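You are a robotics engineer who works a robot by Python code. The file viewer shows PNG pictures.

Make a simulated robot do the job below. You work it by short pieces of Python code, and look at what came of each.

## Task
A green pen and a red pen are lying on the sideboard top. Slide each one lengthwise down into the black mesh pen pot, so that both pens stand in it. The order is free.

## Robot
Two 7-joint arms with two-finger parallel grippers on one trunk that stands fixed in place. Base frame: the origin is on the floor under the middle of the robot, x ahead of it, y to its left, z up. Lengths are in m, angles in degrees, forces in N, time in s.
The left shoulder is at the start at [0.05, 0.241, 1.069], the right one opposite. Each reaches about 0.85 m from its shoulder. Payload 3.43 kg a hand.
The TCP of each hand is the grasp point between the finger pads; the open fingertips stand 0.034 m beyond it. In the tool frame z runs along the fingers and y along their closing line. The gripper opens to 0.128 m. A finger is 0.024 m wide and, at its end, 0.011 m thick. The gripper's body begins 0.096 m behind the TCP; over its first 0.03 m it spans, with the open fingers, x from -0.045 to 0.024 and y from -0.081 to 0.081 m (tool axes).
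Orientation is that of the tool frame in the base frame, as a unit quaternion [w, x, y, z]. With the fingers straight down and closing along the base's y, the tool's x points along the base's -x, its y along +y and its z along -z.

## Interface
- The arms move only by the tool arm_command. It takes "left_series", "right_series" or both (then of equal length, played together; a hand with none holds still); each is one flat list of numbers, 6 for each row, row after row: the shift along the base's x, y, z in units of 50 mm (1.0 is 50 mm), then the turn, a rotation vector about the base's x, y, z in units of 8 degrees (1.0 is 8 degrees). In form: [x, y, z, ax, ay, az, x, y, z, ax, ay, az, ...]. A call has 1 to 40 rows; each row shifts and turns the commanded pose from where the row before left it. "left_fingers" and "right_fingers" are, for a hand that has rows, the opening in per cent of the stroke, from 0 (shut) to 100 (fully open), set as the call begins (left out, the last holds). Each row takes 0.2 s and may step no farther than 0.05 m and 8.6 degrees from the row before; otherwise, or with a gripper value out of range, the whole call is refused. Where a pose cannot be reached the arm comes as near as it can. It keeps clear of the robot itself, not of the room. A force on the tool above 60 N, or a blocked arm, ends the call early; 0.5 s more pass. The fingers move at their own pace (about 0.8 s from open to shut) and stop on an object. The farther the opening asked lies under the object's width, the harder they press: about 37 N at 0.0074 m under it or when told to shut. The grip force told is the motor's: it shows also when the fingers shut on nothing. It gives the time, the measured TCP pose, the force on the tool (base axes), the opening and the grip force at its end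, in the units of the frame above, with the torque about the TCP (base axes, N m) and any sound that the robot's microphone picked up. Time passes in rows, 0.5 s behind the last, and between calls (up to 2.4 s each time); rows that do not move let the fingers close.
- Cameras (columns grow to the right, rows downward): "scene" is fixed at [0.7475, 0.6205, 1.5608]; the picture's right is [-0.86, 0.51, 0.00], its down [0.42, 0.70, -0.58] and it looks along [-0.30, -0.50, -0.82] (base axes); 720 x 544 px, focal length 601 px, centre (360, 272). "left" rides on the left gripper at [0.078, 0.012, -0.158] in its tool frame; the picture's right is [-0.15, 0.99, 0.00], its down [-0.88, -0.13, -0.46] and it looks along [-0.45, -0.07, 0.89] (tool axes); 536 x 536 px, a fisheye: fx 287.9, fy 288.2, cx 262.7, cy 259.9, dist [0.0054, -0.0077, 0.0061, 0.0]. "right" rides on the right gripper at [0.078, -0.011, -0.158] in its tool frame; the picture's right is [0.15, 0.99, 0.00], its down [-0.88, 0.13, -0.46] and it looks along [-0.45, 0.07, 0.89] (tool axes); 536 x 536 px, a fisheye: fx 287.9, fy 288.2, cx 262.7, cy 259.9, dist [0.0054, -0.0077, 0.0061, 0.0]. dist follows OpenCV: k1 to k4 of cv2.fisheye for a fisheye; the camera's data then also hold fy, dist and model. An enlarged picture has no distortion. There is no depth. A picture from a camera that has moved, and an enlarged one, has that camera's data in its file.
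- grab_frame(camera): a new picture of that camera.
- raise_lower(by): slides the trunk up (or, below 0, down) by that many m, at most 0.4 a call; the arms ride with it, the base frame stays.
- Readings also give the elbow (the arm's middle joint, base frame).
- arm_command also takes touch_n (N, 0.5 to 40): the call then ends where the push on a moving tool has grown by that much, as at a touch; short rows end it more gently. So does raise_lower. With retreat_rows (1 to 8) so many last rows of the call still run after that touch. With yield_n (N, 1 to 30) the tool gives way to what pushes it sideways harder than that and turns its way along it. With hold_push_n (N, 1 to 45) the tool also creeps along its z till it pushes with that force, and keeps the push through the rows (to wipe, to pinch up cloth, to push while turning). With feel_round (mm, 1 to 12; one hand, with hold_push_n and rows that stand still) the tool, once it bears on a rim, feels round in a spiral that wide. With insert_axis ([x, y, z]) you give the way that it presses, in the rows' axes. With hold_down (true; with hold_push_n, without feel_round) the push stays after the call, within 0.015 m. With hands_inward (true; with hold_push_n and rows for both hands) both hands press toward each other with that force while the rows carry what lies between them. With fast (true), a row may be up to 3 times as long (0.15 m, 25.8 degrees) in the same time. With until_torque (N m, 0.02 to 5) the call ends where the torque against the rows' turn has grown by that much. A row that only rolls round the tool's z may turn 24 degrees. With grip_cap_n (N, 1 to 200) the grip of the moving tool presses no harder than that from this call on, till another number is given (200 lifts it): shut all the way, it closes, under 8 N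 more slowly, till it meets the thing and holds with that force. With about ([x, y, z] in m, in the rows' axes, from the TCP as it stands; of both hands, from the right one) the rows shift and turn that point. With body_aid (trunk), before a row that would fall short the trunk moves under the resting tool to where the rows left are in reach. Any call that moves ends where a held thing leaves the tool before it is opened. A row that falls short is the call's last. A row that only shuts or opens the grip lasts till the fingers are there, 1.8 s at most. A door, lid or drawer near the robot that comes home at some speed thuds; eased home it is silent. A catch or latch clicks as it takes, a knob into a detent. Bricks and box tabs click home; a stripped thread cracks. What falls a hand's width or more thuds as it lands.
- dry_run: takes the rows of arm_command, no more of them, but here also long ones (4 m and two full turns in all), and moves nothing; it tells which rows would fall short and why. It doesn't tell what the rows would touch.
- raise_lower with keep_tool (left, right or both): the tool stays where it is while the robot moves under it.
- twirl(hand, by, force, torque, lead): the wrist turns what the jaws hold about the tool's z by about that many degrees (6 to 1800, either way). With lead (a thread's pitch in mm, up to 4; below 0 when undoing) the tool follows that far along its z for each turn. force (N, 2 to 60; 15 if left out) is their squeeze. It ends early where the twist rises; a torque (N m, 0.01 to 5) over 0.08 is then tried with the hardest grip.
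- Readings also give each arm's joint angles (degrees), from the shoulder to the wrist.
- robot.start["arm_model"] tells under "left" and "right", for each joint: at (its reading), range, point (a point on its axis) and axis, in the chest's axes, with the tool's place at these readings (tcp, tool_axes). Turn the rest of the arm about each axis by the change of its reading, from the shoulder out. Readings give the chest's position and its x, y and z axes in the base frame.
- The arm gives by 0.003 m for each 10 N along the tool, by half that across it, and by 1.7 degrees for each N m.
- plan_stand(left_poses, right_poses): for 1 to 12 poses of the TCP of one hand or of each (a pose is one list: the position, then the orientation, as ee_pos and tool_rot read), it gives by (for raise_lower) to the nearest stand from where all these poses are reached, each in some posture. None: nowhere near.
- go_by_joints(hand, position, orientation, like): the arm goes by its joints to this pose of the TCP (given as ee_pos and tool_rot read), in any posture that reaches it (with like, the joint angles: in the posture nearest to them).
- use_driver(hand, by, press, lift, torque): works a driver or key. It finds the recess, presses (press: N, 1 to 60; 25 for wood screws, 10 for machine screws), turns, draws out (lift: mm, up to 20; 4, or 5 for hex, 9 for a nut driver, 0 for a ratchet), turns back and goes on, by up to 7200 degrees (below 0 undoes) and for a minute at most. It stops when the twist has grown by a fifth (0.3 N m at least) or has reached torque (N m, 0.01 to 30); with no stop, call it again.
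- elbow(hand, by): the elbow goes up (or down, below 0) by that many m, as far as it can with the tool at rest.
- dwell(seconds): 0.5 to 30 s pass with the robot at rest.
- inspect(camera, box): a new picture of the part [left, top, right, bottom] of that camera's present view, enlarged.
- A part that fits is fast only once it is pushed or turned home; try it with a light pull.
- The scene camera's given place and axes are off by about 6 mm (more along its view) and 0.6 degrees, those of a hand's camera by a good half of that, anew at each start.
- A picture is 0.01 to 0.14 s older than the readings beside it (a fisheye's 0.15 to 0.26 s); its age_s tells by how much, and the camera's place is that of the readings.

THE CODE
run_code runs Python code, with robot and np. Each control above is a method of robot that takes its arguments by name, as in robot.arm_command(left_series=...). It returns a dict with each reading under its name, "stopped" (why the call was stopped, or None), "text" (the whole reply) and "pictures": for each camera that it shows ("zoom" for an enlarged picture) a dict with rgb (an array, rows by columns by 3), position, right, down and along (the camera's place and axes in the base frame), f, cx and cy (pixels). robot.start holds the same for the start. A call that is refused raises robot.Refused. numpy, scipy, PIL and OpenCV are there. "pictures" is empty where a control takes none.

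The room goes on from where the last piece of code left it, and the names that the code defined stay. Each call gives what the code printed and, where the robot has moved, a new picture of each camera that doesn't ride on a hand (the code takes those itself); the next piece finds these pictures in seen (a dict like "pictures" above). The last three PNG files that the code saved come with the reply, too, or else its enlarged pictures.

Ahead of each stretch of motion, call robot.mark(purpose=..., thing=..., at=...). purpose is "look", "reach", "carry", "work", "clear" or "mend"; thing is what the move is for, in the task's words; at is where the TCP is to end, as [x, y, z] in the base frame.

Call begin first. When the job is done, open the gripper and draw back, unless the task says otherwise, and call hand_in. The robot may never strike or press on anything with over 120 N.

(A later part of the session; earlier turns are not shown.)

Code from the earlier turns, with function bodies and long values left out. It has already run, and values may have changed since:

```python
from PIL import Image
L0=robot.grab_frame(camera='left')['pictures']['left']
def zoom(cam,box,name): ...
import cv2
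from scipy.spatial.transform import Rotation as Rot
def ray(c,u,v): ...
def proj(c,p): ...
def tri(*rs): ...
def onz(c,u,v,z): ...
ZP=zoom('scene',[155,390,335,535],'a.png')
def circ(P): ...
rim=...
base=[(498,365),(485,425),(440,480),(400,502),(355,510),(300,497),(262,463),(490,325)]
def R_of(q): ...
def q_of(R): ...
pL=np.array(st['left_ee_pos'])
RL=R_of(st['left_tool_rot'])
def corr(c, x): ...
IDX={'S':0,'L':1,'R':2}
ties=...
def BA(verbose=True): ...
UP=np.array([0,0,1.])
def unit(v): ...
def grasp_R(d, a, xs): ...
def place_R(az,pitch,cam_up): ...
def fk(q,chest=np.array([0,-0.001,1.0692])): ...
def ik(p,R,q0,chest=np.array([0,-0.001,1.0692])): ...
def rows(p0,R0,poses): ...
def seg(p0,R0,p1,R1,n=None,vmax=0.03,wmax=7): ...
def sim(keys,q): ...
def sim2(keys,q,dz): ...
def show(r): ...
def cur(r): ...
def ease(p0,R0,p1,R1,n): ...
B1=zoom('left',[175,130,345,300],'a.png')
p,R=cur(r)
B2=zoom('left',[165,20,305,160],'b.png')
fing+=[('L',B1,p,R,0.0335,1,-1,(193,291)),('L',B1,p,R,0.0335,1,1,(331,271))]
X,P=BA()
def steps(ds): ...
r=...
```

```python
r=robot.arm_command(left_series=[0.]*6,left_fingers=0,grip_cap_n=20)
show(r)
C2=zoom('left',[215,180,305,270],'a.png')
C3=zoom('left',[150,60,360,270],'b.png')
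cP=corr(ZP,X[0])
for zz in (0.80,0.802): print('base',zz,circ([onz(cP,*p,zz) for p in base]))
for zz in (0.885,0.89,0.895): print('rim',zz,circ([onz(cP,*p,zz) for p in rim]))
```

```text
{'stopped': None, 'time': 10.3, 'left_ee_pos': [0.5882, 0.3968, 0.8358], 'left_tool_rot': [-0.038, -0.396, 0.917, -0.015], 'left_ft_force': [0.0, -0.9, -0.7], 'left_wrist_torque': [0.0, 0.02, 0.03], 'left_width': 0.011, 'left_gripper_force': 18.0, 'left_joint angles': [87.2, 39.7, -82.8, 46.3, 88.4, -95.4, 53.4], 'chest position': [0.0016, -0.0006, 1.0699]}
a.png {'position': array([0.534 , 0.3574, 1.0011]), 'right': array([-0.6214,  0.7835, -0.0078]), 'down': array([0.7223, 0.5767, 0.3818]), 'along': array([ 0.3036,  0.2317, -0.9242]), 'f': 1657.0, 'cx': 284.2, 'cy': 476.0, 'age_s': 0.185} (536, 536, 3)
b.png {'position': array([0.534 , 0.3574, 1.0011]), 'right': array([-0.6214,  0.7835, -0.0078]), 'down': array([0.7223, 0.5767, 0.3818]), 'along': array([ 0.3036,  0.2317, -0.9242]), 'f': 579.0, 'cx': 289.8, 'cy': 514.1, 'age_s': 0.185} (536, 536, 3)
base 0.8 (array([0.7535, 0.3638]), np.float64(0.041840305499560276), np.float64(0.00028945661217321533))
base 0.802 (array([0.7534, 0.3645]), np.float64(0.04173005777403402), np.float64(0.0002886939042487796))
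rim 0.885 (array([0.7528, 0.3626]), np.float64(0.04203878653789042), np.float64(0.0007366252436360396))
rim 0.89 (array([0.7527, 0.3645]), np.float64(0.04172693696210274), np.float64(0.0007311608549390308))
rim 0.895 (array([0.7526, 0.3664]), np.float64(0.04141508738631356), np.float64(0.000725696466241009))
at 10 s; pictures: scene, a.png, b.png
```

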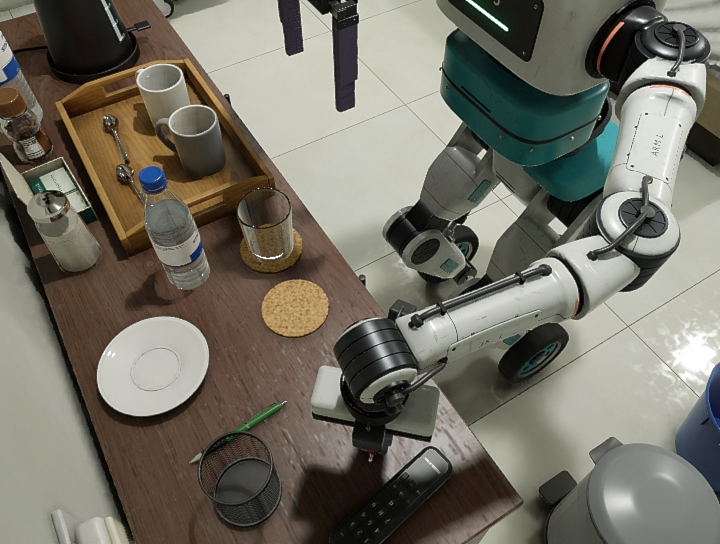

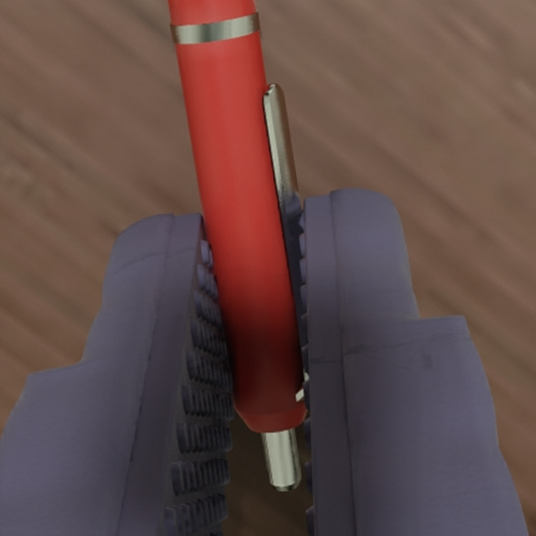

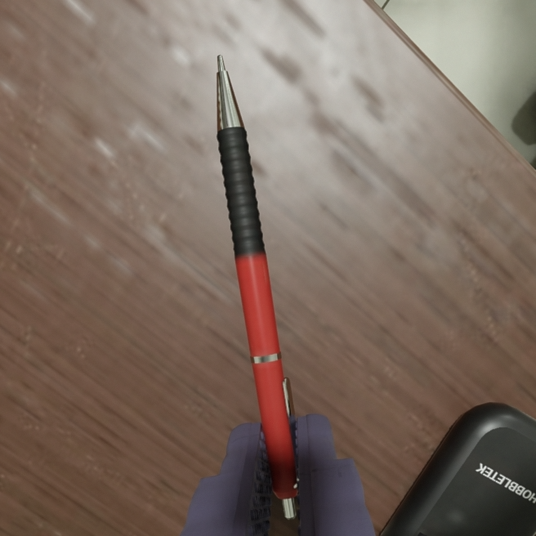

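```python
POT=np.array([0.753,0.364,0.]);RIM=0.889;BOT=0.801
p,R=cur(r)
tipT=R.inv().apply(np.array([*P['rtip'][:2],0.8035])-p);tipT[1]=-0.0007
endT=R.inv().apply(np.array([*P['rend'][:2],0.804])-p);endT[1]=-0.0007
print(tipT,endT)
az=15;h=np.array([np.cos(np.radians(az)),np.sin(np.radians(az)),0])
Rp=place_R(az,20,False)
p_pre=POT+h*0.015+UP*0.917-Rp.apply(tipT)
p_fin=POT+h*0.002+UP*BOT-Rp.apply(tipT)
def ss(t,a=0,b=1):
    t=np.clip((t-a)/(b-a),0,1);return t*t*(3-2*t)
N=20;rv=(Rp*R.inv()).as_rotvec();path=[]
for i in range(1,N+1):
    t=i/N
    q_=p+(p_pre-p)*[1,1,0]*ss(t,0.1,1)+UP*((p_pre[2]-p[2])*ss(t,0,0.75))
    path.append((q_,Rot.from_rotvec(rv*ss(t,0.08,0.97))*R))
q=np.array(r['left_joint angles'])
for a,b in path:
    q,e=ik(a,b,q);tp=a+b.apply(tipT)
    print(a,tp,round(np.linalg.norm((tp-POT)[:2]),3),np.round(q),round(e,1))
ser=rows(p,R,path);print(np.abs(np.array(ser).reshape(-1,6)).max(0),np.linalg.norm(np.array(ser).reshape(-1,6)[:,3:],axis=1).max())
print(robot.dry_run(left_series=rows(p,R,path+[(p_fin,Rp)]))['text'],p_fin)
```

```text
[ 0.1146 -0.0007  0.0418] [-0.0272 -0.0007  0.0297]
[0.5882 0.3968 0.8384] [0.508  0.3107 0.8061] 0.251 [ 88.  39. -83.  46.  88. -96.  53.] 0.0
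[0.5882 0.3968 0.8457] [0.508  0.3108 0.8132] 0.251 [ 88.  40. -83.  46.  88. -96.  53.] 0.0
[0.5898 0.3965 0.8569] [0.5095 0.3115 0.822 ] 0.249 [ 89.  40. -83.  48.  88. -97.  54.] 0.0
[0.5943 0.3958 0.8714] [0.5141 0.3129 0.8318] 0.244 [ 91.  41. -83.  50.  87. -96.  54.] 0.0
[0.6015 0.3947 0.8885] [0.5217 0.3148 0.8422] 0.236 [ 93.  42. -83.  53.  85. -96.  55.] 0.0
[0.6108 0.3932 0.9073] [0.5322 0.3174 0.8528] 0.226 [ 94.  42. -83.  56.  83. -94.  56.] 0.0
[0.622  0.3915 0.9273] [0.5456 0.3208 0.8635] 0.212 [ 96.  43. -83.  59.  80. -93.  56.] 0.0
[0.6346 0.3895 0.9476] [0.5616 0.3249 0.8741] 0.195 [ 98.  43. -83.  62.  77. -90.  56.] 0.0
[0.6484 0.3873 0.9675] [0.5802 0.3297 0.8843] 0.176 [ 99.  44. -83.  65.  74. -87.  56.] 0.0
[0.6629 0.385  0.9863] [0.6008 0.3349 0.894 ] 0.155 [100.  44. -84.  68.  70. -84.  56.] 0.0
[0.6777 0.3827 1.0034] [0.623  0.3403 0.9029] 0.132 [101.  44. -84.  70.  66. -80.  57.] 0.0
[0.6926 0.3803 1.0179] [0.6462 0.3458 0.9105] 0.108 [101.  45. -85.  72.  62. -76.  57.] 0.0
[0.7071 0.378  1.0291] [0.6695 0.351  0.9162] 0.085 [101.  45. -85.  74.  57. -72.  57.] 0.0
[0.7208 0.3759 1.0364] [0.6921 0.3558 0.9195] 0.061 [100.  45. -86.  75.  52. -67.  58.] 0.0
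[0.7335 0.3739 1.039 ] [0.7132 0.36   0.9195] 0.04 [ 99.  46. -87.  76.  47. -63.  60.] 0.0
[0.7447 0.3721 1.039 ] [0.7319 0.3633 0.918 ] 0.021 [ 97.  46. -88.  76.  42. -59.  61.] 0.0
[0.754  0.3706 1.039 ] [0.7474 0.3658 0.9173] 0.006 [ 96.  45. -88.  76.  38. -55.  63.] 0.0
[0.7611 0.3695 1.039 ] [0.7589 0.3674 0.917 ] 0.007 [ 95.  45. -88.  75.  35. -53.  64.] 0.0
[0.7656 0.3688 1.039 ] [0.7657 0.368  0.917 ] 0.013 [ 95.  45. -88.  75.  33. -51.  65.] 0.0
[0.7672 0.3685 1.039 ] [0.7675 0.3679 0.917 ] 0.015 [ 95.  44. -88.  74.  33. -51.  65.] 0.0
[0.2972 0.0469 0.4058 0.4065 0.683  0.2856] 0.8445466193285489
every row is in reach [0.7547 0.3652 0.923 ]
at 10 s; pictures: scene
```

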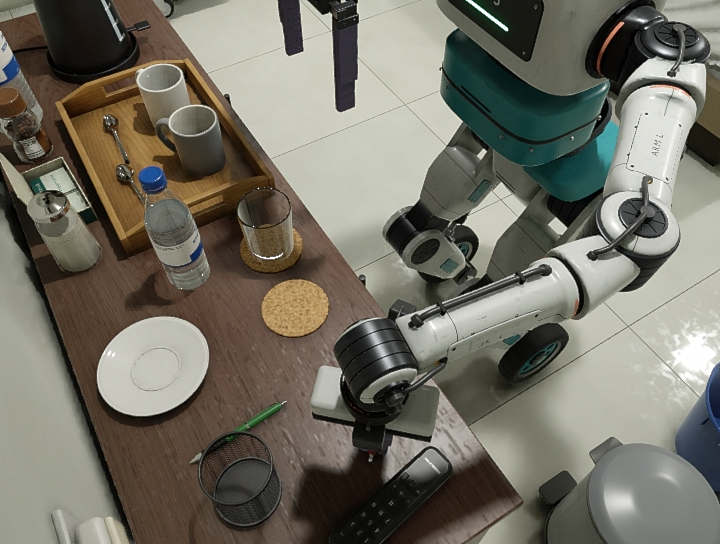

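```python
robot.mark(purpose='carry',thing='red pen',at=[float(v) for v in p_fin])
r=robot.arm_command(left_series=ser)
show(r);print(p_pre,q_of(Rp))
L2=robot.grab_frame(camera='left')['pictures']['left'];Image.fromarray(L2['rgb']).save('l.png')
def overlay(c,k,name,pts=[],circles=[]):
    im=c['rgb'].copy();cc=corr(c,X[IDX[k]])
    for p_ in pts: cv2.drawMarker(im,tuple(int(round(v)) for v in proj(cc,p_)),(0,255,255),cv2.MARKER_CROSS,9,1)
    for cen,rad in circles:
        for a in np.linspace(0,2*np.pi,36,endpoint=False):
            cv2.circle(im,tuple(int(round(v)) for v in proj(cc,cen+rad*np.array([np.cos(a),np.sin(a),0]))),1,(255,255,0),-1)
    Image.fromarray(im).save(name)
p,R=cur(r)
D1=zoom('left',[165,25,325,185],'a.png');overlay(D1,'L','a.png',[p+R.apply(tipT)],[(POT+UP*RIM,0.0417),(POT+UP*0.801,0.0417)])
D2=zoom('scene',[100,400,290,544],'b.png');overlay(D2,'S','b.png',[p+R.apply(tipT),p+R.apply(endT)])
```

```text
{'stopped': 'stopped in row 9 (left hand): the held thing left the tool; the commanded pose is now the measured one', 'time': 12.4, 'left_ee_pos': [0.6431, 0.3881, 0.9583], 'left_tool_rot': [0.181, -0.316, 0.931, 0.017], 'left_ft_force': [-0.3, 0.4, 0.4], 'left_wrist_torque': [-0.01, -0.02, 0.02], 'left_width': 0.0001, 'left_gripper_force': 5.3, 'left_joint angles': [99.1, 42.9, -84.1, 63.2, 75.9, -88.7, 56.7], 'chest position': [-0.0004, -0.0003, 1.0673]}
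[0.7672 0.3685 1.039 ] [0.568669410425347, -0.10692079719031315, 0.8121440849941729, 0.07486674818404883]
a.png {'position': array([0.5266, 0.3277, 1.0795]), 'right': array([-0.4823,  0.8755, -0.0288]), 'down': array([0.5736, 0.3405, 0.7451]), 'along': array([ 0.6621,  0.3428, -0.6664]), 'f': 628.8, 'cx': 324.0, 'cy': 703.2, 'age_s': 0.191} (536, 536, 3)
b.png {'position': array([0.7475, 0.6205, 1.5608]), 'right': array([-0.8582,  0.5133,  0.    ]), 'down': array([ 0.4186,  0.6999, -0.5787]), 'along': array([-0.297 , -0.4966, -0.8156]), 'f': 2271.9, 'cx': 983.3, 'cy': -483.6, 'age_s': 0.114} (544, 720, 3)
at 12 s; pictures: scene, l.png, a.png, b.png
```

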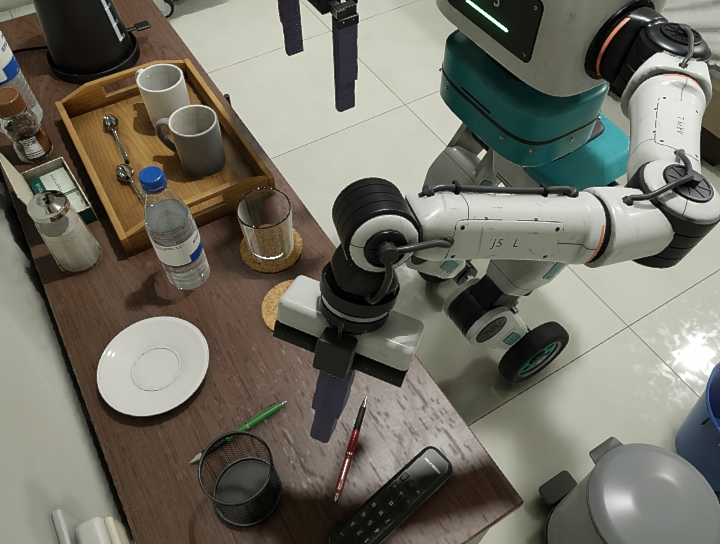

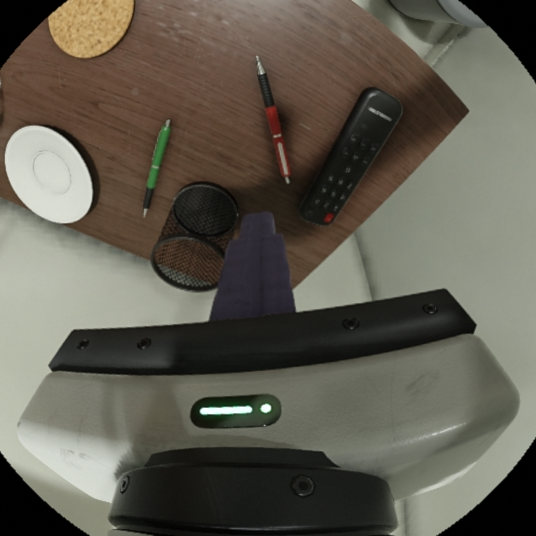

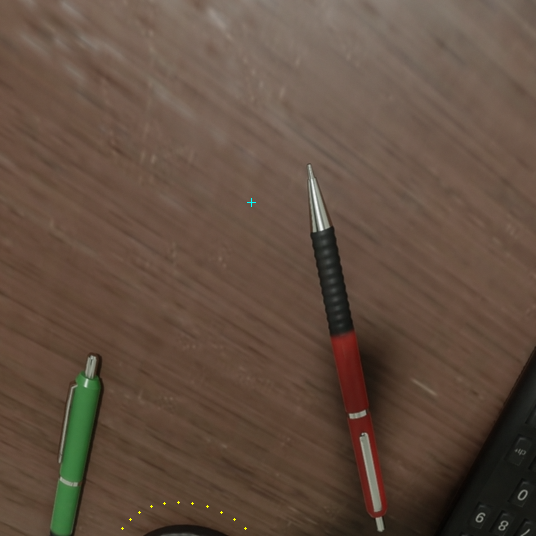

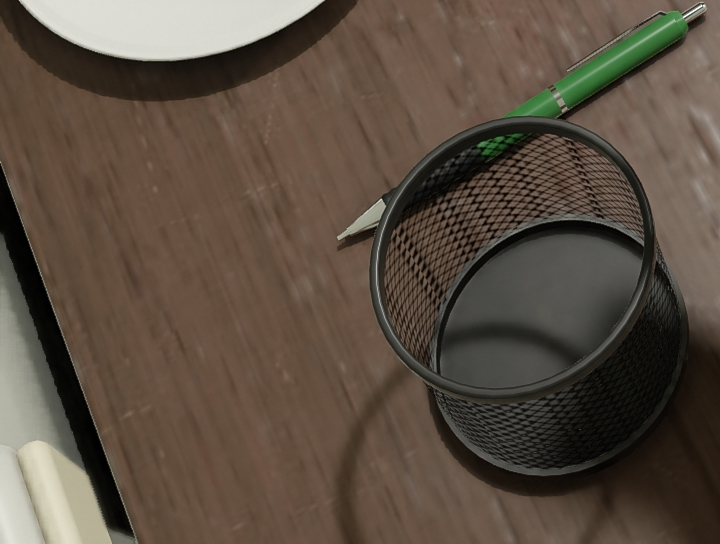

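```python
E1=zoom('left',[200,50,340,190],'a.png')
E2=zoom('scene',[270,388,430,510],'b.png')
E3=zoom('left',[110,110,300,300],'c.png');overlay(E3,'L','c.png',[P['gend'],P['gring']],[(POT+UP*RIM,0.0417),(POT+UP*0.801,0.0417)])
```

```text
a.png {'position': array([0.5266, 0.3277, 1.0795]), 'right': array([-0.4823,  0.8755, -0.0288]), 'down': array([0.5736, 0.3405, 0.7451]), 'along': array([ 0.6621,  0.3428, -0.6664]), 'f': 798.5, 'cx': 241.0, 'cy': 733.3, 'age_s': 0.191} (536, 536, 3)
b.png {'position': array([0.7475, 0.6205, 1.5608]), 'right': array([-0.8582,  0.5133,  0.    ]), 'down': array([ 0.4186,  0.6999, -0.5787]), 'along': array([-0.297 , -0.4966, -0.8156]), 'f': 2681.6, 'cx': 404.6, 'cy': -517.2, 'age_s': 0.114} (544, 720, 3)
c.png {'position': array([0.5266, 0.3277, 1.0795]), 'right': array([-0.4823,  0.8755, -0.0288]), 'down': array([0.5736, 0.3405, 0.7451]), 'along': array([ 0.6621,  0.3428, -0.6664]), 'f': 672.1, 'cx': 439.5, 'cy': 431.3, 'age_s': 0.191} (536, 536, 3)
at 12 s; pictures: a.png, b.png, c.png
```

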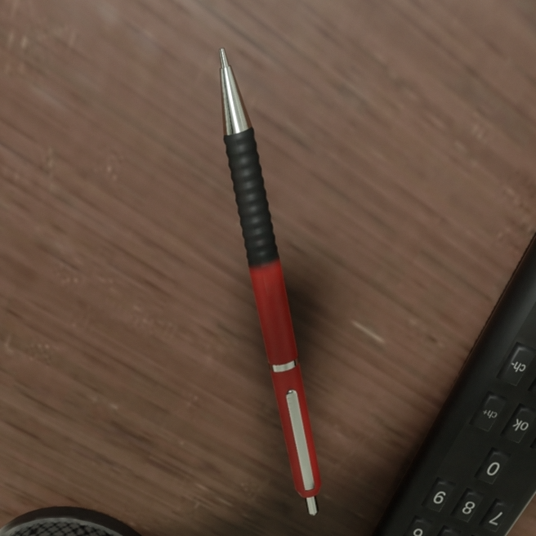

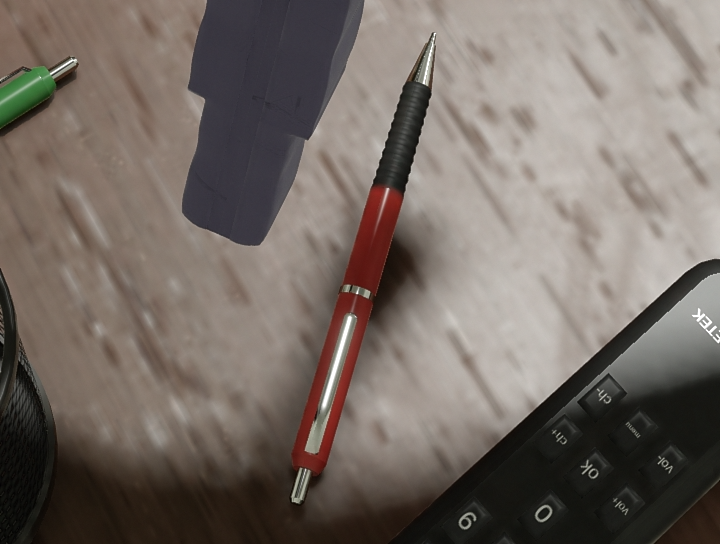

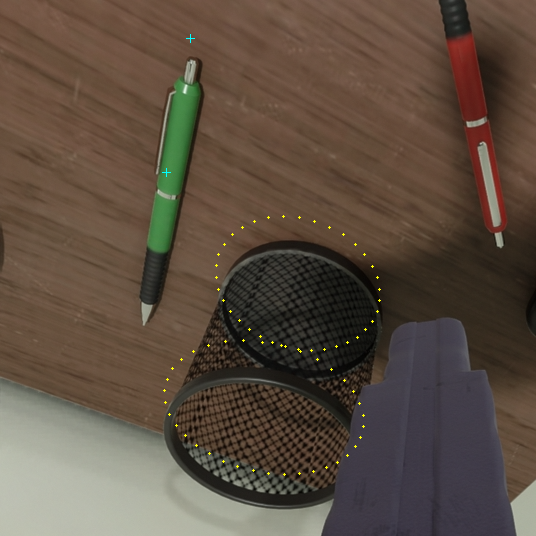

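```python
r=robot.dwell(seconds=0.5)
print(r['text'])
L2=robot.grab_frame(camera='left')['pictures']['left'];Image.fromarray(L2['rgb']).save('l.png')
E3=zoom('left',[110,90,300,280],'c.png');overlay(E3,'L','c.png',[P['gend'],P['gring']],[(POT+UP*RIM,0.0417),(POT+UP*0.801,0.0417)])
```

```text
time: 13.0
left_ee_pos: [0.6433, 0.3882, 0.958]
left_tool_rot: [0.181, -0.316, 0.931, 0.016]
left_ft_force: [-0.2, -0.4, -0.4]
left_mean force: [0.26, 0.0, 0.1]
left_wrist_torque: [-0.01, 0.0, -0.02]
left_width: 0.0001
left_gripper_force: 4.8
left_joint angles: [99.0, 42.8, -84.0, 63.1, 75.9, -88.7, 56.6]
left_elbow: [0.2855, 0.4377, 1.1084]
right_ee_pos: [0.4395, 0.0122, 1.0907]
right_tool_rot: [0.0, 0.0, 1.0, 0.001]
right_ft_force: [0.6, 0.2, 0.0]
right_mean force: [0.02, -0.22, 0.02]
right_wrist_torque: [0.01, 0.03, -0.02]
right_width: 0.1279
right_gripper_force: 0.1
right_joint angles: [112.9, 2.6, -72.3, 66.5, -74.8, 115.2, -109.1]
right_elbow: [0.3342, -0.2368, 1.1955]
trunk travel left (down, up): [-0.239, 0.162]
chest position: [-0.0003, -0.0003, 1.0674]
chest axes: [[1.0, 0.0, 0.0], [0.0, 1.0, 0.0], [0.0, 0.0, 1.0]]
c.png {'position': array([0.5269, 0.328 , 1.0794]), 'right': array([-0.4823,  0.8754, -0.0304]), 'down': array([0.5739, 0.342 , 0.7442]), 'along': array([ 0.6618,  0.3415, -0.6673]), 'f': 645.9, 'cx': 438.7, 'cy': 486.0, 'age_s': 0.201} (536, 536, 3)
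at 13 s; pictures: scene, l.png, c.png
```

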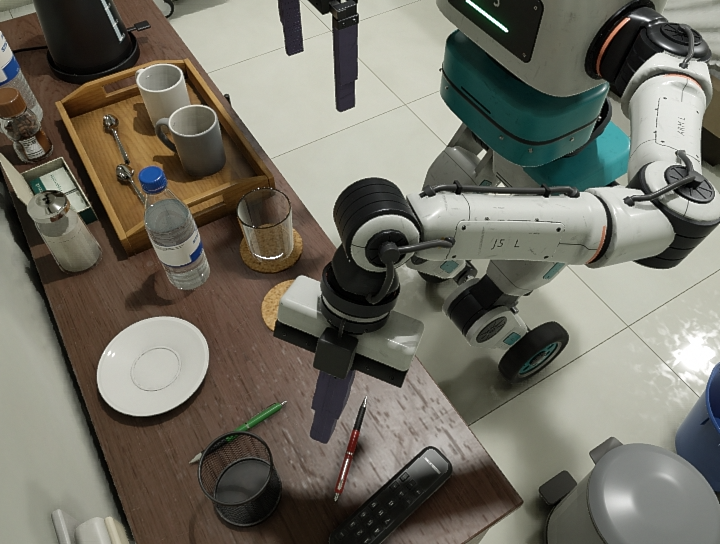

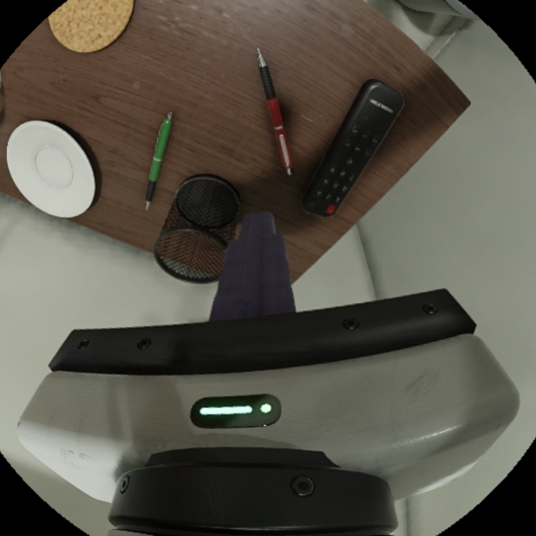

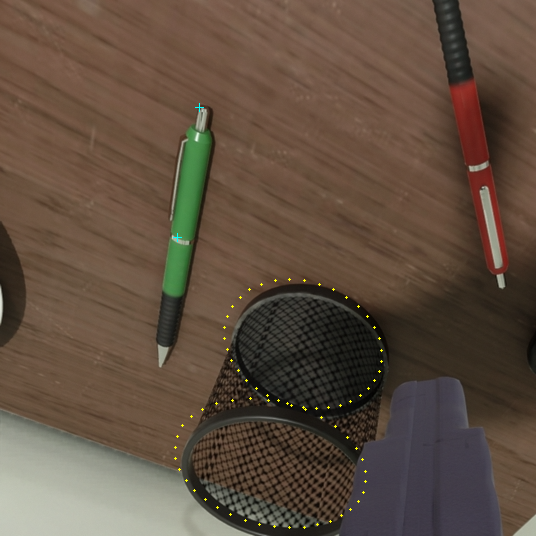

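```python
E1=zoom('left',[200,42,340,182],'a.png')
E2=zoom('scene',[270,388,430,510],'b.png')
E4=zoom('left',[120,105,210,215],'c.png')
cE=corr(E2,X[0])
rtip=onz(cE,434,33,0.8035);rend=onz(cE,297,503,0.804);print(rtip,rend,np.linalg.norm(rtip-rend))
print([proj(corr(E1,X[1]),v) for v in (rtip,rend)])
dr=unit((rtip-rend)*[1,1,0])
p,R=cur(r)
for s_,a in ((0.03,0),(0.04,0),(0.05,0),(0.066,0),(0.04,-3),(0.04,-6)):
    Rt=grasp_R(dr,a,1);pt=rend+dr*s_-Rt.apply([0,0,0.03])
    q,e=ik(pt,Rt,np.array(r['left_joint angles']))
    print(s_,a,pt,np.round(q),round(e,1),robot.dry_run(left_series=rows(p,R,[(pt+UP*0.03,Rt),(pt,Rt)]))['text'])
```

```text
a.png {'position': array([0.5269, 0.328 , 1.0794]), 'right': array([-0.4823,  0.8754, -0.0304]), 'down': array([0.5739, 0.342 , 0.7442]), 'along': array([ 0.6618,  0.3415, -0.6673]), 'f': 771.6, 'cx': 241.4, 'cy': 749.6, 'age_s': 0.201} (536, 536, 3)
b.png {'position': array([0.7475, 0.6205, 1.5608]), 'right': array([-0.8582,  0.5133,  0.    ]), 'down': array([ 0.4186,  0.6999, -0.5787]), 'along': array([-0.297 , -0.4966, -0.8156]), 'f': 2681.6, 'cx': 404.6, 'cy': -517.2, 'age_s': 0.091} (544, 720, 3)
c.png {'position': array([0.5269, 0.328 , 1.0794]), 'right': array([-0.4823,  0.8754, -0.0304]), 'down': array([0.5739, 0.342 , 0.7442]), 'along': array([ 0.6618,  0.3415, -0.6673]), 'f': 1074.7, 'cx': 694.1, 'cy': 706.7, 'age_s': 0.201} (536, 536, 3)
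[0.5635 0.3351 0.8035] [0.6674 0.4325 0.804 ] 0.1423663601153141
[array([222.6217,  51.4692]), array([313.588 , 510.6438])]
0.03 0 [0.6455 0.4119 0.834 ] [ 89.  20. -80.   8.  81. -90.  31.] 5.5 left hand would fall short: row 1, 2 (row 1: the arm is stretched; short by 0.01 m and 2.0 degrees; no clear posture reaches the last pose from here; it does with the tool turned by [10.0, -11.0, 0.0] degrees about the base axes; with body_aid the robot looks for a place from which the rows are in reach)
0.04 0 [0.6382 0.4051 0.834 ] [ 89.  22. -81.  13.  81. -91.  34.] 0.2 every row is in reach
0.05 0 [0.6309 0.3983 0.834 ] [ 88.  29. -82.  28.  83. -92.  42.] 0.0 every row is in reach
0.066 0 [0.6192 0.3873 0.834 ] [ 88.  34. -83.  39.  84. -92.  49.] 0.0 every row is in reach
0.04 -3 [0.637 0.404 0.834] [ 88.  30. -83.  31.  82. -90.  44.] 0.0 every row is in reach
0.04 -6 [0.6359 0.403  0.8338] [ 88.  34. -84.  40.  81. -88.  49.] 0.0 every row is in reach
at 13 s; pictures: scene, a.png, b.png, c.png
```

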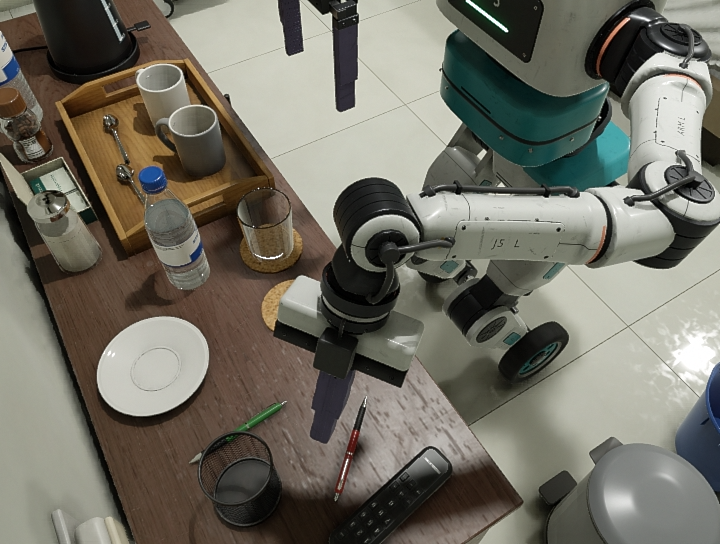

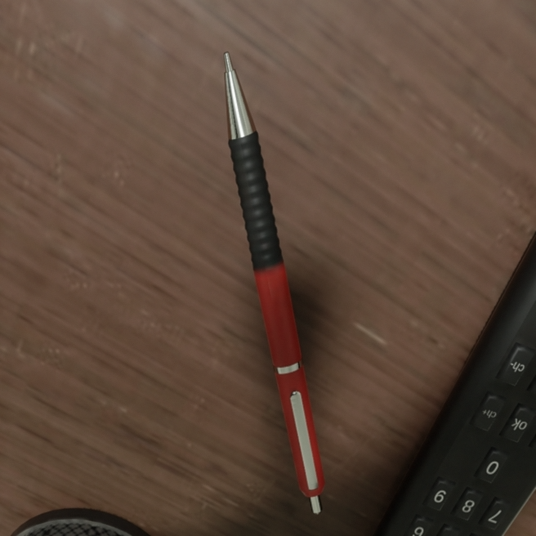

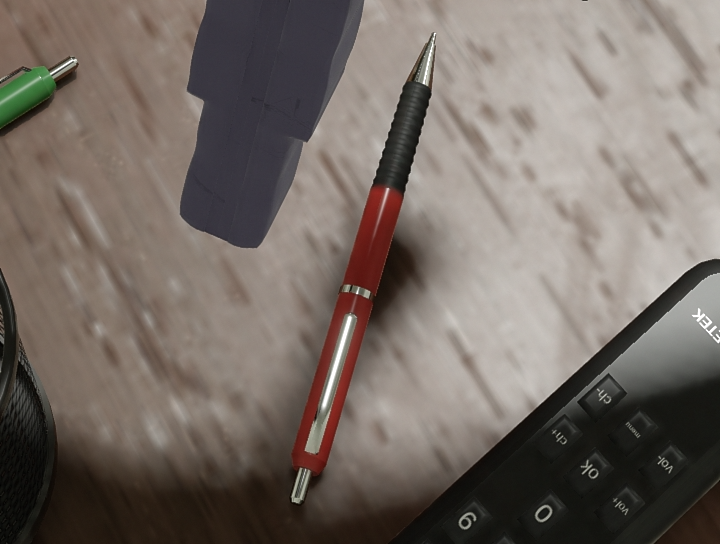

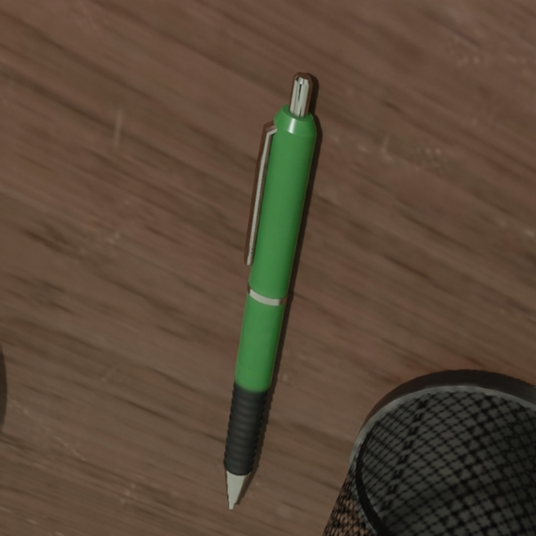

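```python
cE1=corr(E1,X[1])
t2=onz(cE1,226,52,0.8035);e2=onz(cE1,317,513,0.804);print(t2,e2)
rtip=(rtip+t2)/2;rend=(rend+e2)/2;dr=unit((rtip-rend)*[1,1,0])
Rr=grasp_R(dr,-1,1);pr=rend+dr*0.046-Rr.apply([0,0,0.030]);print(pr)
p,R=cur(r);t1=pr+UP*0.008
N=11;rv=(Rr*R.inv()).as_rotvec()
path=[(p+(t1-p)*[1,1,0]*ss(i/N,0,0.8)+UP*(t1[2]-p[2])*ss(i/N),Rot.from_rotvec(rv*ss(i/N,0,0.85))*R) for i in range(1,N+1)]
ser=rows(p,R,path)
d=robot.dry_run(left_series=ser)['text'];print(d)
if d.startswith('every'):
    robot.mark(purpose='mend',thing='red pen',at=[float(v) for v in pr])
    r=robot.arm_command(left_series=ser,left_fingers=24)
    show(r);print(t1,q_of(Rr))
    B1=zoom('left',[175,130,345,300],'a.png')
    print(cur(r)[1].as_matrix())
```

```text
[0.5631 0.3359 0.8035] [0.6675 0.4342 0.804 ]
[0.6335 0.4015 0.834 ]
every row is in reach
{'stopped': None, 'time': 15.5, 'left_ee_pos': [0.6341, 0.401, 0.8429], 'left_tool_rot': [0.007, -0.368, 0.93, 0.005], 'left_ft_force': [-0.3, -0.2, -0.6], 'left_wrist_torque': [0.03, -0.01, -0.01], 'left_width': 0.0309, 'left_gripper_force': 0.0, 'left_joint angles': [89.0, 28.2, -81.8, 27.1, 81.9, -92.2, 41.8], 'chest position': [-0.0003, -0.0003, 1.0674]}
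[0.6335 0.4015 0.842 ] [0.008113377179930313, -0.3682119111731181, 0.9297009390381594, 0.00321333666779042]
a.png {'position': array([0.5667, 0.3542, 0.9997]), 'right': array([-0.5707,  0.8212,  0.0057]), 'down': array([0.7266, 0.5016, 0.4695]), 'along': array([ 0.3828,  0.272 , -0.8829]), 'f': 818.8, 'cx': 276.8, 'cy': 413.5, 'age_s': 0.201} (536, 536, 3)
[[-0.7292 -0.6843  0.0093]
 [-0.6841  0.7292  0.0144]
 [-0.0167  0.0041 -0.9999]]
at 15 s; pictures: scene, a.png
```

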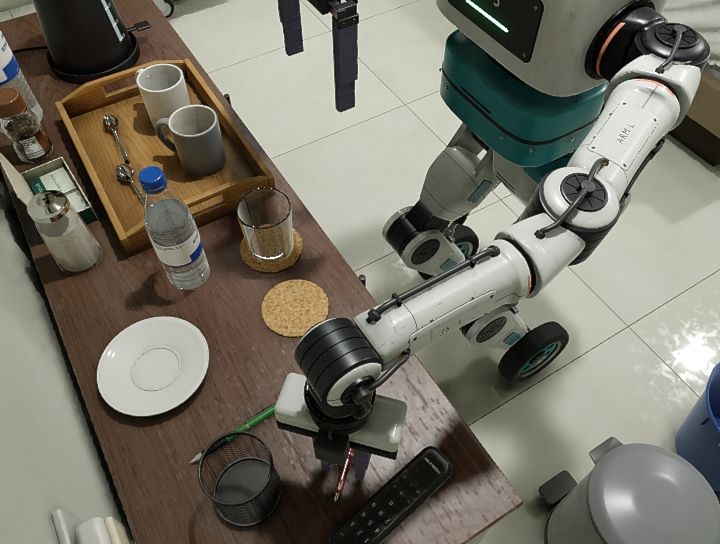

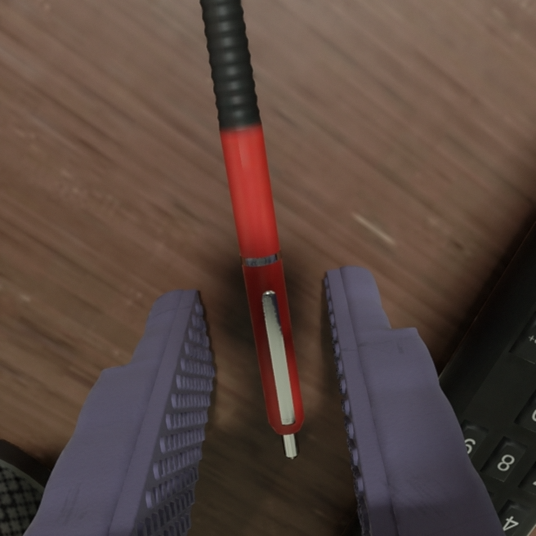

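```python
r=robot.arm_command(left_series=steps([[0,0,-0.004]]+[[0,0,-0.0012]]*9),touch_n=3)
show(r);print([l for l in r['text'].split('\n') if 'touch' in l])
C1=zoom('left',[215,180,305,270],'a.png')
C4=zoom('scene',[285,425,405,515],'b.png')
```

```text
{'stopped': "stopped in row 9 (left hand): the force on the tool changed by as much as was asked; the commanded pose now lies on the row's line, as far along as the tool got", 'time': 17.7, 'left_ee_pos': [0.6332, 0.4005, 0.8336], 'left_tool_rot': [0.007, -0.369, 0.93, 0.005], 'left_ft_force': [-0.3, -0.3, -0.4], 'left_wrist_torque': [0.0, 0.02, 0.02], 'left_width': 0.0309, 'left_gripper_force': 0.1, 'left_joint angles': [88.2, 28.0, -81.5, 26.7, 81.7, -91.5, 41.6], 'chest position': [-0.0004, -0.0003, 1.0673]}
[]
a.png {'position': array([0.5671, 0.3535, 0.9918]), 'right': array([-0.5714,  0.8207,  0.0067]), 'down': array([0.726 , 0.5016, 0.4704]), 'along': array([ 0.3827,  0.2735, -0.8824]), 'f': 1657.0, 'cx': 284.2, 'cy': 476.0, 'age_s': 0.211} (536, 536, 3)
b.png {'position': array([0.7475, 0.6205, 1.5608]), 'right': array([-0.8582,  0.5133,  0.    ]), 'down': array([ 0.4186,  0.6999, -0.5787]), 'along': array([-0.297 , -0.4966, -0.8156]), 'f': 3608.3, 'cx': 450.0, 'cy': -916.0, 'age_s': 0.068} (544, 720, 3)
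at 18 s; pictures: scene, a.png, b.png
```

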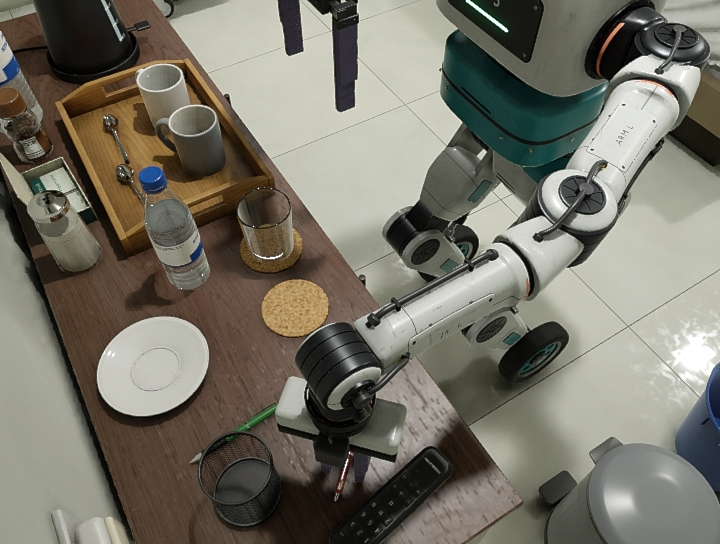

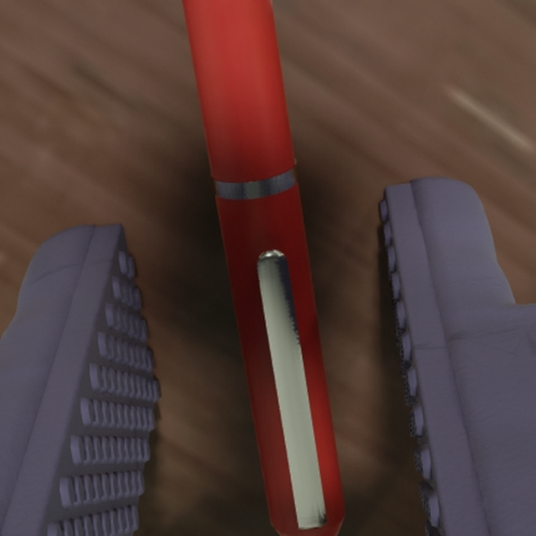

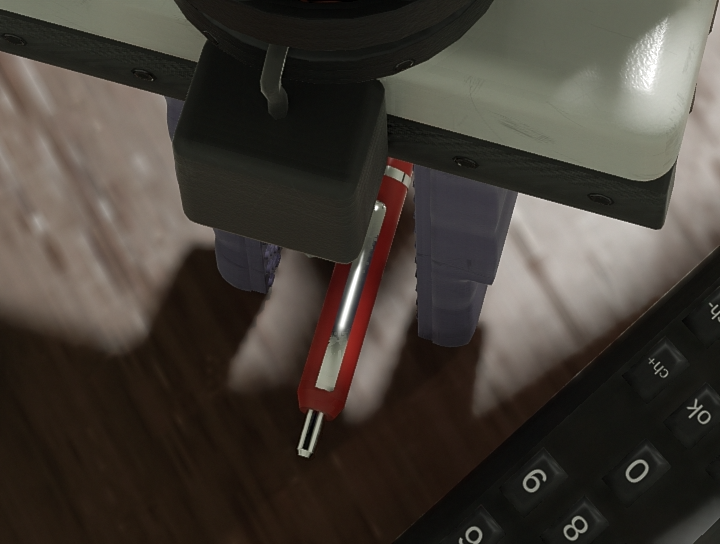

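```python
r=robot.arm_command(left_series=[0.]*18,hold_push_n=2)
print(r['text'])
```

```text
time: 18.4
left_ee_pos: [0.6334, 0.4009, 0.8335]
left_tool_rot: [0.007, -0.368, 0.93, 0.004]
left_ft_force: [-1.1, -1.0, 1.9]
left_mean force: [-0.89, -0.93, 1.69]
left_wrist_torque: [-0.08, 0.03, -0.03]
left_width: 0.0309
left_gripper_force: 0.3
left_joint angles: [88.3, 27.7, -81.4, 25.9, 81.7, -91.4, 41.1]
left_elbow: [0.3345, 0.3693, 1.0608]
right_ee_pos: [0.4393, 0.0119, 1.0907]
right_tool_rot: [0.0, 0.0, 1.0, 0.001]
right_ft_force: [-0.9, 0.3, 0.3]
right_mean force: [-0.28, 0.05, -0.16]
right_wrist_torque: [0.0, 0.04, 0.0]
right_width: 0.1279
right_gripper_force: 0.1
right_joint angles: [112.9, 2.6, -72.3, 66.5, -74.8, 115.2, -109.0]
right_elbow: [0.3342, -0.2368, 1.1955]
left joints allow a turn about the tool's z of: [210.0, -130.0]
trunk travel left (down, up): [-0.239, 0.162]
chest position: [-0.0005, -0.0005, 1.0674]
chest axes: [[1.0, 0.0, 0.0003], [0.0, 1.0, 0.0002], [-0.0003, -0.0002, 1.0]]
at 18 s; pictures: scene
```

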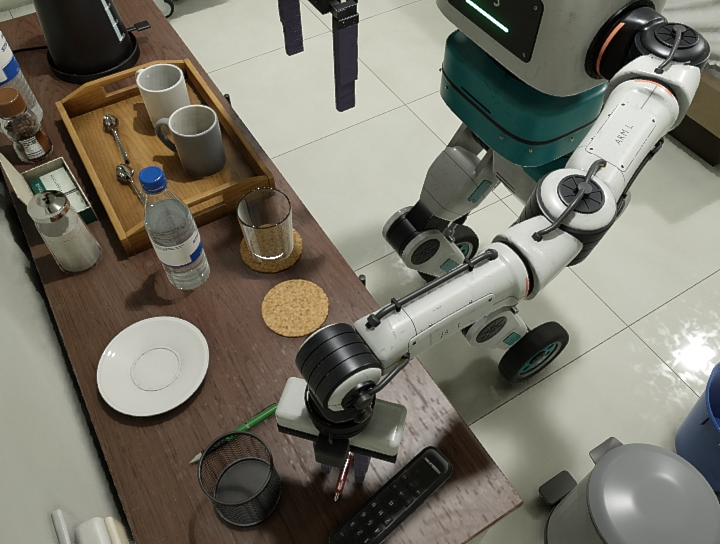

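```python
r=robot.arm_command(left_series=[0.]*6,left_fingers=0,grip_cap_n=12)
show(r)
C2=zoom('left',[215,180,305,270],'a.png')
C3=zoom('left',[150,60,360,270],'b.png')
C4=zoom('scene',[285,425,405,515],'c.png')
```

```text
{'stopped': None, 'time': 20.4, 'left_ee_pos': [0.6328, 0.4009, 0.8336], 'left_tool_rot': [0.01, -0.369, 0.929, 0.006], 'left_ft_force': [-0.5, -0.5, 2.3], 'left_wrist_torque': [-0.03, 0.0, 0.02], 'left_width': 0.0091, 'left_gripper_force': 16.5, 'left_joint angles': [88.1, 28.8, -81.4, 28.2, 81.4, -91.3, 42.4], 'chest position': [-0.0005, -0.0005, 1.0674]}
a.png {'position': array([0.5664, 0.3531, 0.9922]), 'right': array([-0.5727,  0.8197,  0.0061]), 'down': array([0.7232, 0.5017, 0.4747]), 'along': array([ 0.3861,  0.2762, -0.8801]), 'f': 1657.0, 'cx': 284.2, 'cy': 476.0, 'age_s': 0.195} (536, 536, 3)
b.png {'position': array([0.5664, 0.3531, 0.9922]), 'right': array([-0.5727,  0.8197,  0.0061]), 'down': array([0.7232, 0.5017, 0.4747]), 'along': array([ 0.3861,  0.2762, -0.8801]), 'f': 579.0, 'cx': 289.8, 'cy': 514.1, 'age_s': 0.195} (536, 536, 3)
c.png {'position': array([0.7475, 0.6205, 1.5608]), 'right': array([-0.8582,  0.5133,  0.    ]), 'down': array([ 0.4186,  0.6999, -0.5787]), 'along': array([-0.297 , -0.4966, -0.8156]), 'f': 3608.3, 'cx': 450.0, 'cy': -916.0, 'age_s': 0.084} (544, 720, 3)
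at 20 s; pictures: scene, a.png, b.png, c.png
```

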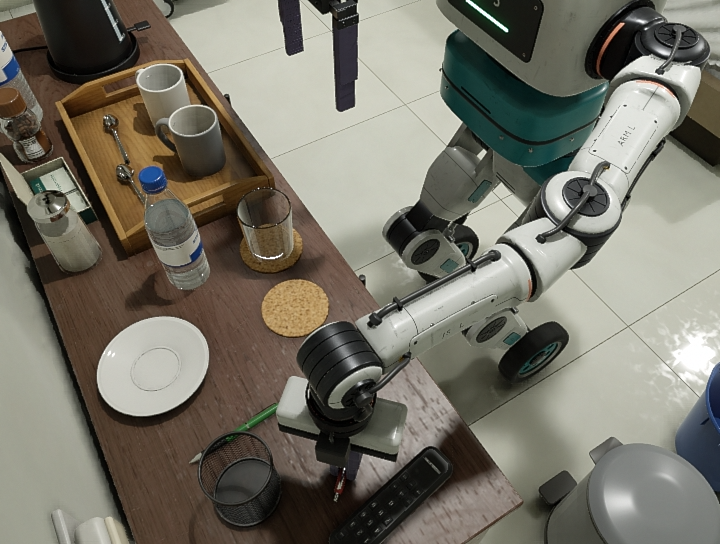

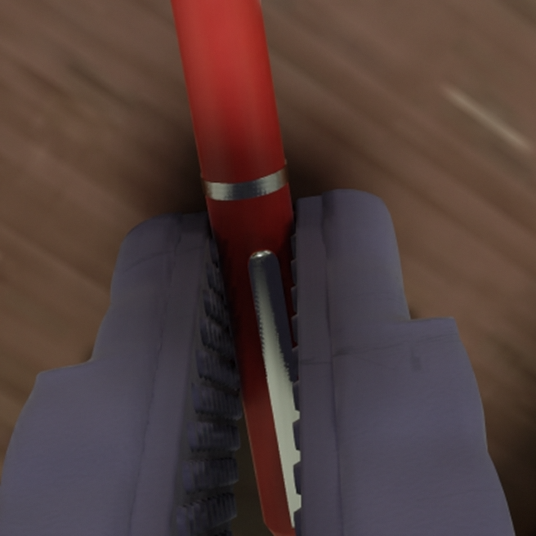

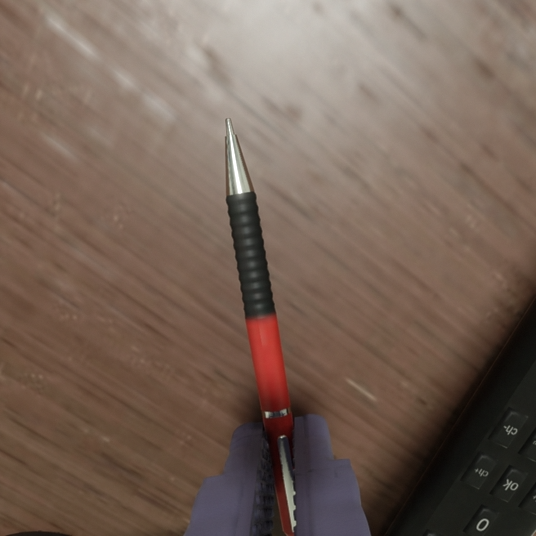

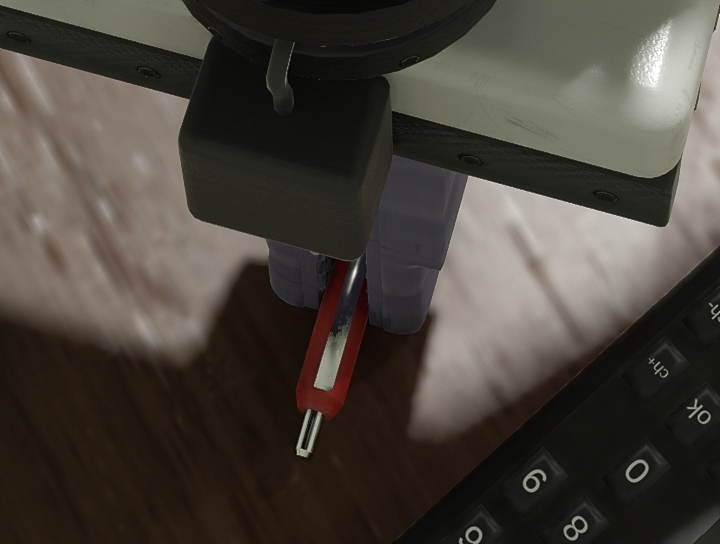

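```python
POT=np.array([0.7535,0.3655,0.]);RIM=0.890;BOT=0.802
p,R=cur(r)
tipT=R.inv().apply(np.array([*rtip[:2],0.804])-p);tipT[1]=0
endT=R.inv().apply(np.array([*rend[:2],0.8045])-p);endT[1]=0
print(tipT,endT)
Rp=place_R(az,17,False)
p_pre=POT+h*0.010+UP*0.917-Rp.apply(tipT)
p_fin=POT-h*0.008+UP*(BOT+0.006)-Rp.apply(tipT)
N=20;rv=(Rp*R.inv()).as_rotvec();path=[]
for i in range(1,N+1):
    t=i/N
    q_=p+(p_pre-p)*[1,1,0]*ss(t,0.15,1)+UP*((p_pre[2]-p[2])*ss(t,0,0.7))
    path.append((q_,Rot.from_rotvec(rv*ss(t,0.06,0.97))*R))
q=np.array(r['left_joint angles'])
for a,b in path:
    q,e=ik(a,b,q);tp=a+b.apply(tipT);ft=a+b.apply([0.012,0,0.034])
    print(a,tp[2].round(3),round(np.linalg.norm((tp-POT)[:2]),3),'|',ft[2].round(3),round(np.linalg.norm((ft-POT)[:2]),3),np.round(q),round(e,1))
ser=rows(p,R,path);print(np.linalg.norm(np.array(ser).reshape(-1,6)[:,3:],axis=1).max())
print(robot.dry_run(left_series=rows(p,R,path+[(p_fin,Rp)]))['text'],p_fin)
```

```text
[0.0961 0.     0.0274] [-0.0468  0.      0.0302]
[0.6328 0.4009 0.8363] 0.807 0.193 | 0.802 0.132 [ 88.  29. -81.  29.  81. -91.  43.] 0.0
[0.6328 0.4009 0.8438] 0.813 0.192 | 0.809 0.132 [ 89.  30. -81.  31.  81. -92.  44.] 0.0
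[0.6328 0.4009 0.8552] 0.822 0.192 | 0.821 0.131 [ 89.  32. -81.  36.  81. -92.  46.] 0.0
[0.6341 0.4006 0.8699] 0.833 0.19 | 0.835 0.129 [ 90.  35. -81.  42.  80. -92.  48.] 0.0
[0.6379 0.3997 0.887 ] 0.845 0.185 | 0.852 0.123 [ 92.  37. -81.  48.  78. -91.  50.] 0.0
[0.6437 0.3982 0.9057] 0.857 0.178 | 0.87 0.116 [ 93.  39. -82.  53.  76. -90.  52.] 0.0
[0.6513 0.3964 0.9252] 0.869 0.168 | 0.889 0.106 [ 94.  41. -82.  58.  74. -88.  53.] 0.0
[0.6604 0.3942 0.9447] 0.881 0.155 | 0.909 0.094 [ 96.  42. -82.  62.  71. -86.  54.] 0.0
[0.6706 0.3917 0.9635] 0.893 0.14 | 0.928 0.081 [ 97.  43. -82.  66.  68. -83.  55.] 0.0
[0.6816 0.389  0.9806] 0.903 0.124 | 0.946 0.067 [ 97.  44. -83.  69.  64. -80.  56.] 0.0
[0.6931 0.3862 0.9952] 0.911 0.106 | 0.962 0.053 [ 98.  45. -83.  72.  60. -76.  57.] 0.0
[0.7047 0.3833 1.0067] 0.918 0.087 | 0.975 0.04 [ 97.  46. -84.  75.  55. -72.  58.] 0.0
[0.7162 0.3805 1.0142] 0.921 0.069 | 0.984 0.028 [ 97.  46. -84.  77.  50. -68.  60.] 0.0
[0.7272 0.3778 1.0169] 0.921 0.051 | 0.989 0.019 [ 95.  47. -85.  78.  45. -64.  62.] 0.0
[0.7374 0.3753 1.0169] 0.919 0.034 | 0.991 0.018 [ 94.  47. -86.  79.  39. -60.  64.] 0.0
[0.7465 0.3731 1.0169] 0.918 0.019 | 0.992 0.024 [ 92.  47. -86.  79.  34. -56.  66.] 0.0
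[0.7541 0.3712 1.0169] 0.917 0.007 | 0.994 0.03 [ 91.  47. -86.  79.  30. -53.  68.] 0.0
[0.7599 0.3698 1.0169] 0.917 0.004 | 0.995 0.036 [ 90.  46. -86.  78.  26. -51.  70.] 0.0
[0.7637 0.3689 1.0169] 0.917 0.009 | 0.995 0.04 [ 90.  46. -87.  77.  25. -50.  71.] 0.0
[0.765  0.3686 1.0169] 0.917 0.01 | 0.995 0.041 [ 90.  46. -87.  77.  25. -50.  71.] 0.0
0.7861487672677634
every row is in reach [0.7476 0.3639 0.9079]
at 20 s; pictures: scene
```

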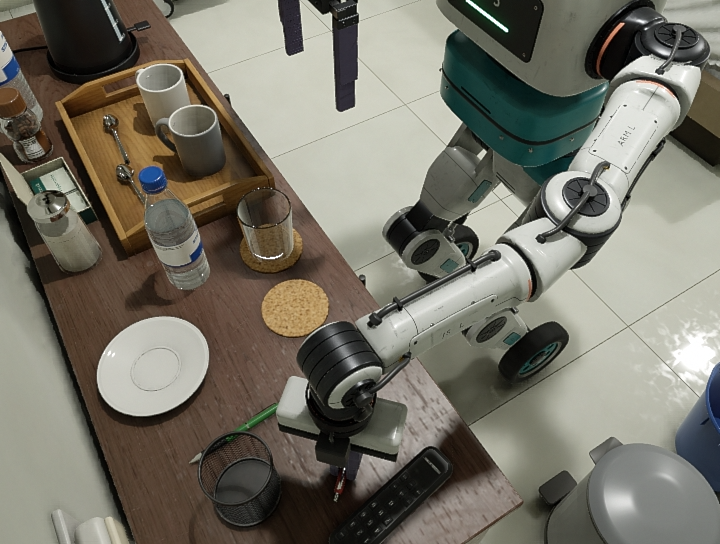

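```python
robot.mark(purpose='carry',thing='red pen',at=[float(v) for v in p_fin])
r=robot.arm_command(left_series=ser)
show(r);print(p_pre,q_of(Rp))
p,R=cur(r)
D1=zoom('left',[150,60,360,270],'a.png');overlay(D1,'L','a.png',[p+R.apply(tipT)],[(POT+UP*RIM,0.0417),(POT+UP*0.801,0.0417)])
D2=zoom('scene',[100,400,290,544],'b.png');overlay(D2,'S','b.png',[p+R.apply(tipT),p+R.apply(endT)])
L2=robot.grab_frame(camera='left')['pictures']['left'];Image.fromarray(L2['rgb']).save('l.png')
```

```text
{'stopped': None, 'time': 24.9, 'left_ee_pos': [0.7666, 0.3682, 1.0151], 'left_tool_rot': [0.589, -0.104, 0.797, 0.076], 'left_ft_force': [-0.6, -0.3, 0.1], 'left_wrist_torque': [-0.03, 0.0, -0.01], 'left_width': 0.0091, 'left_gripper_force': 16.2, 'left_joint angles': [90.0, 45.5, -86.9, 76.7, 24.7, -49.7, 70.6], 'chest position': [-0.0002, -0.0003, 1.0678]}
[0.765  0.3686 1.0169] [0.589733995352667, -0.10492437510633013, 0.7969797537390234, 0.07763995340037232]
a.png {'position': array([0.595 , 0.3345, 0.9881]), 'right': array([-0.2129,  0.9671,  0.1393]), 'down': array([-0.138 , -0.1709,  0.9756]), 'along': array([0.9672, 0.1884, 0.1699]), 'f': 579.0, 'cx': 289.8, 'cy': 514.1, 'age_s': 0.202} (536, 536, 3)
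b.png {'position': array([0.7475, 0.6205, 1.5608]), 'right': array([-0.8582,  0.5133,  0.    ]), 'down': array([ 0.4186,  0.6999, -0.5787]), 'along': array([-0.297 , -0.4966, -0.8156]), 'f': 2271.9, 'cx': 983.3, 'cy': -483.6, 'age_s': 0.058} (544, 720, 3)
at 25 s; pictures: scene, a.png, b.png, l.png
```

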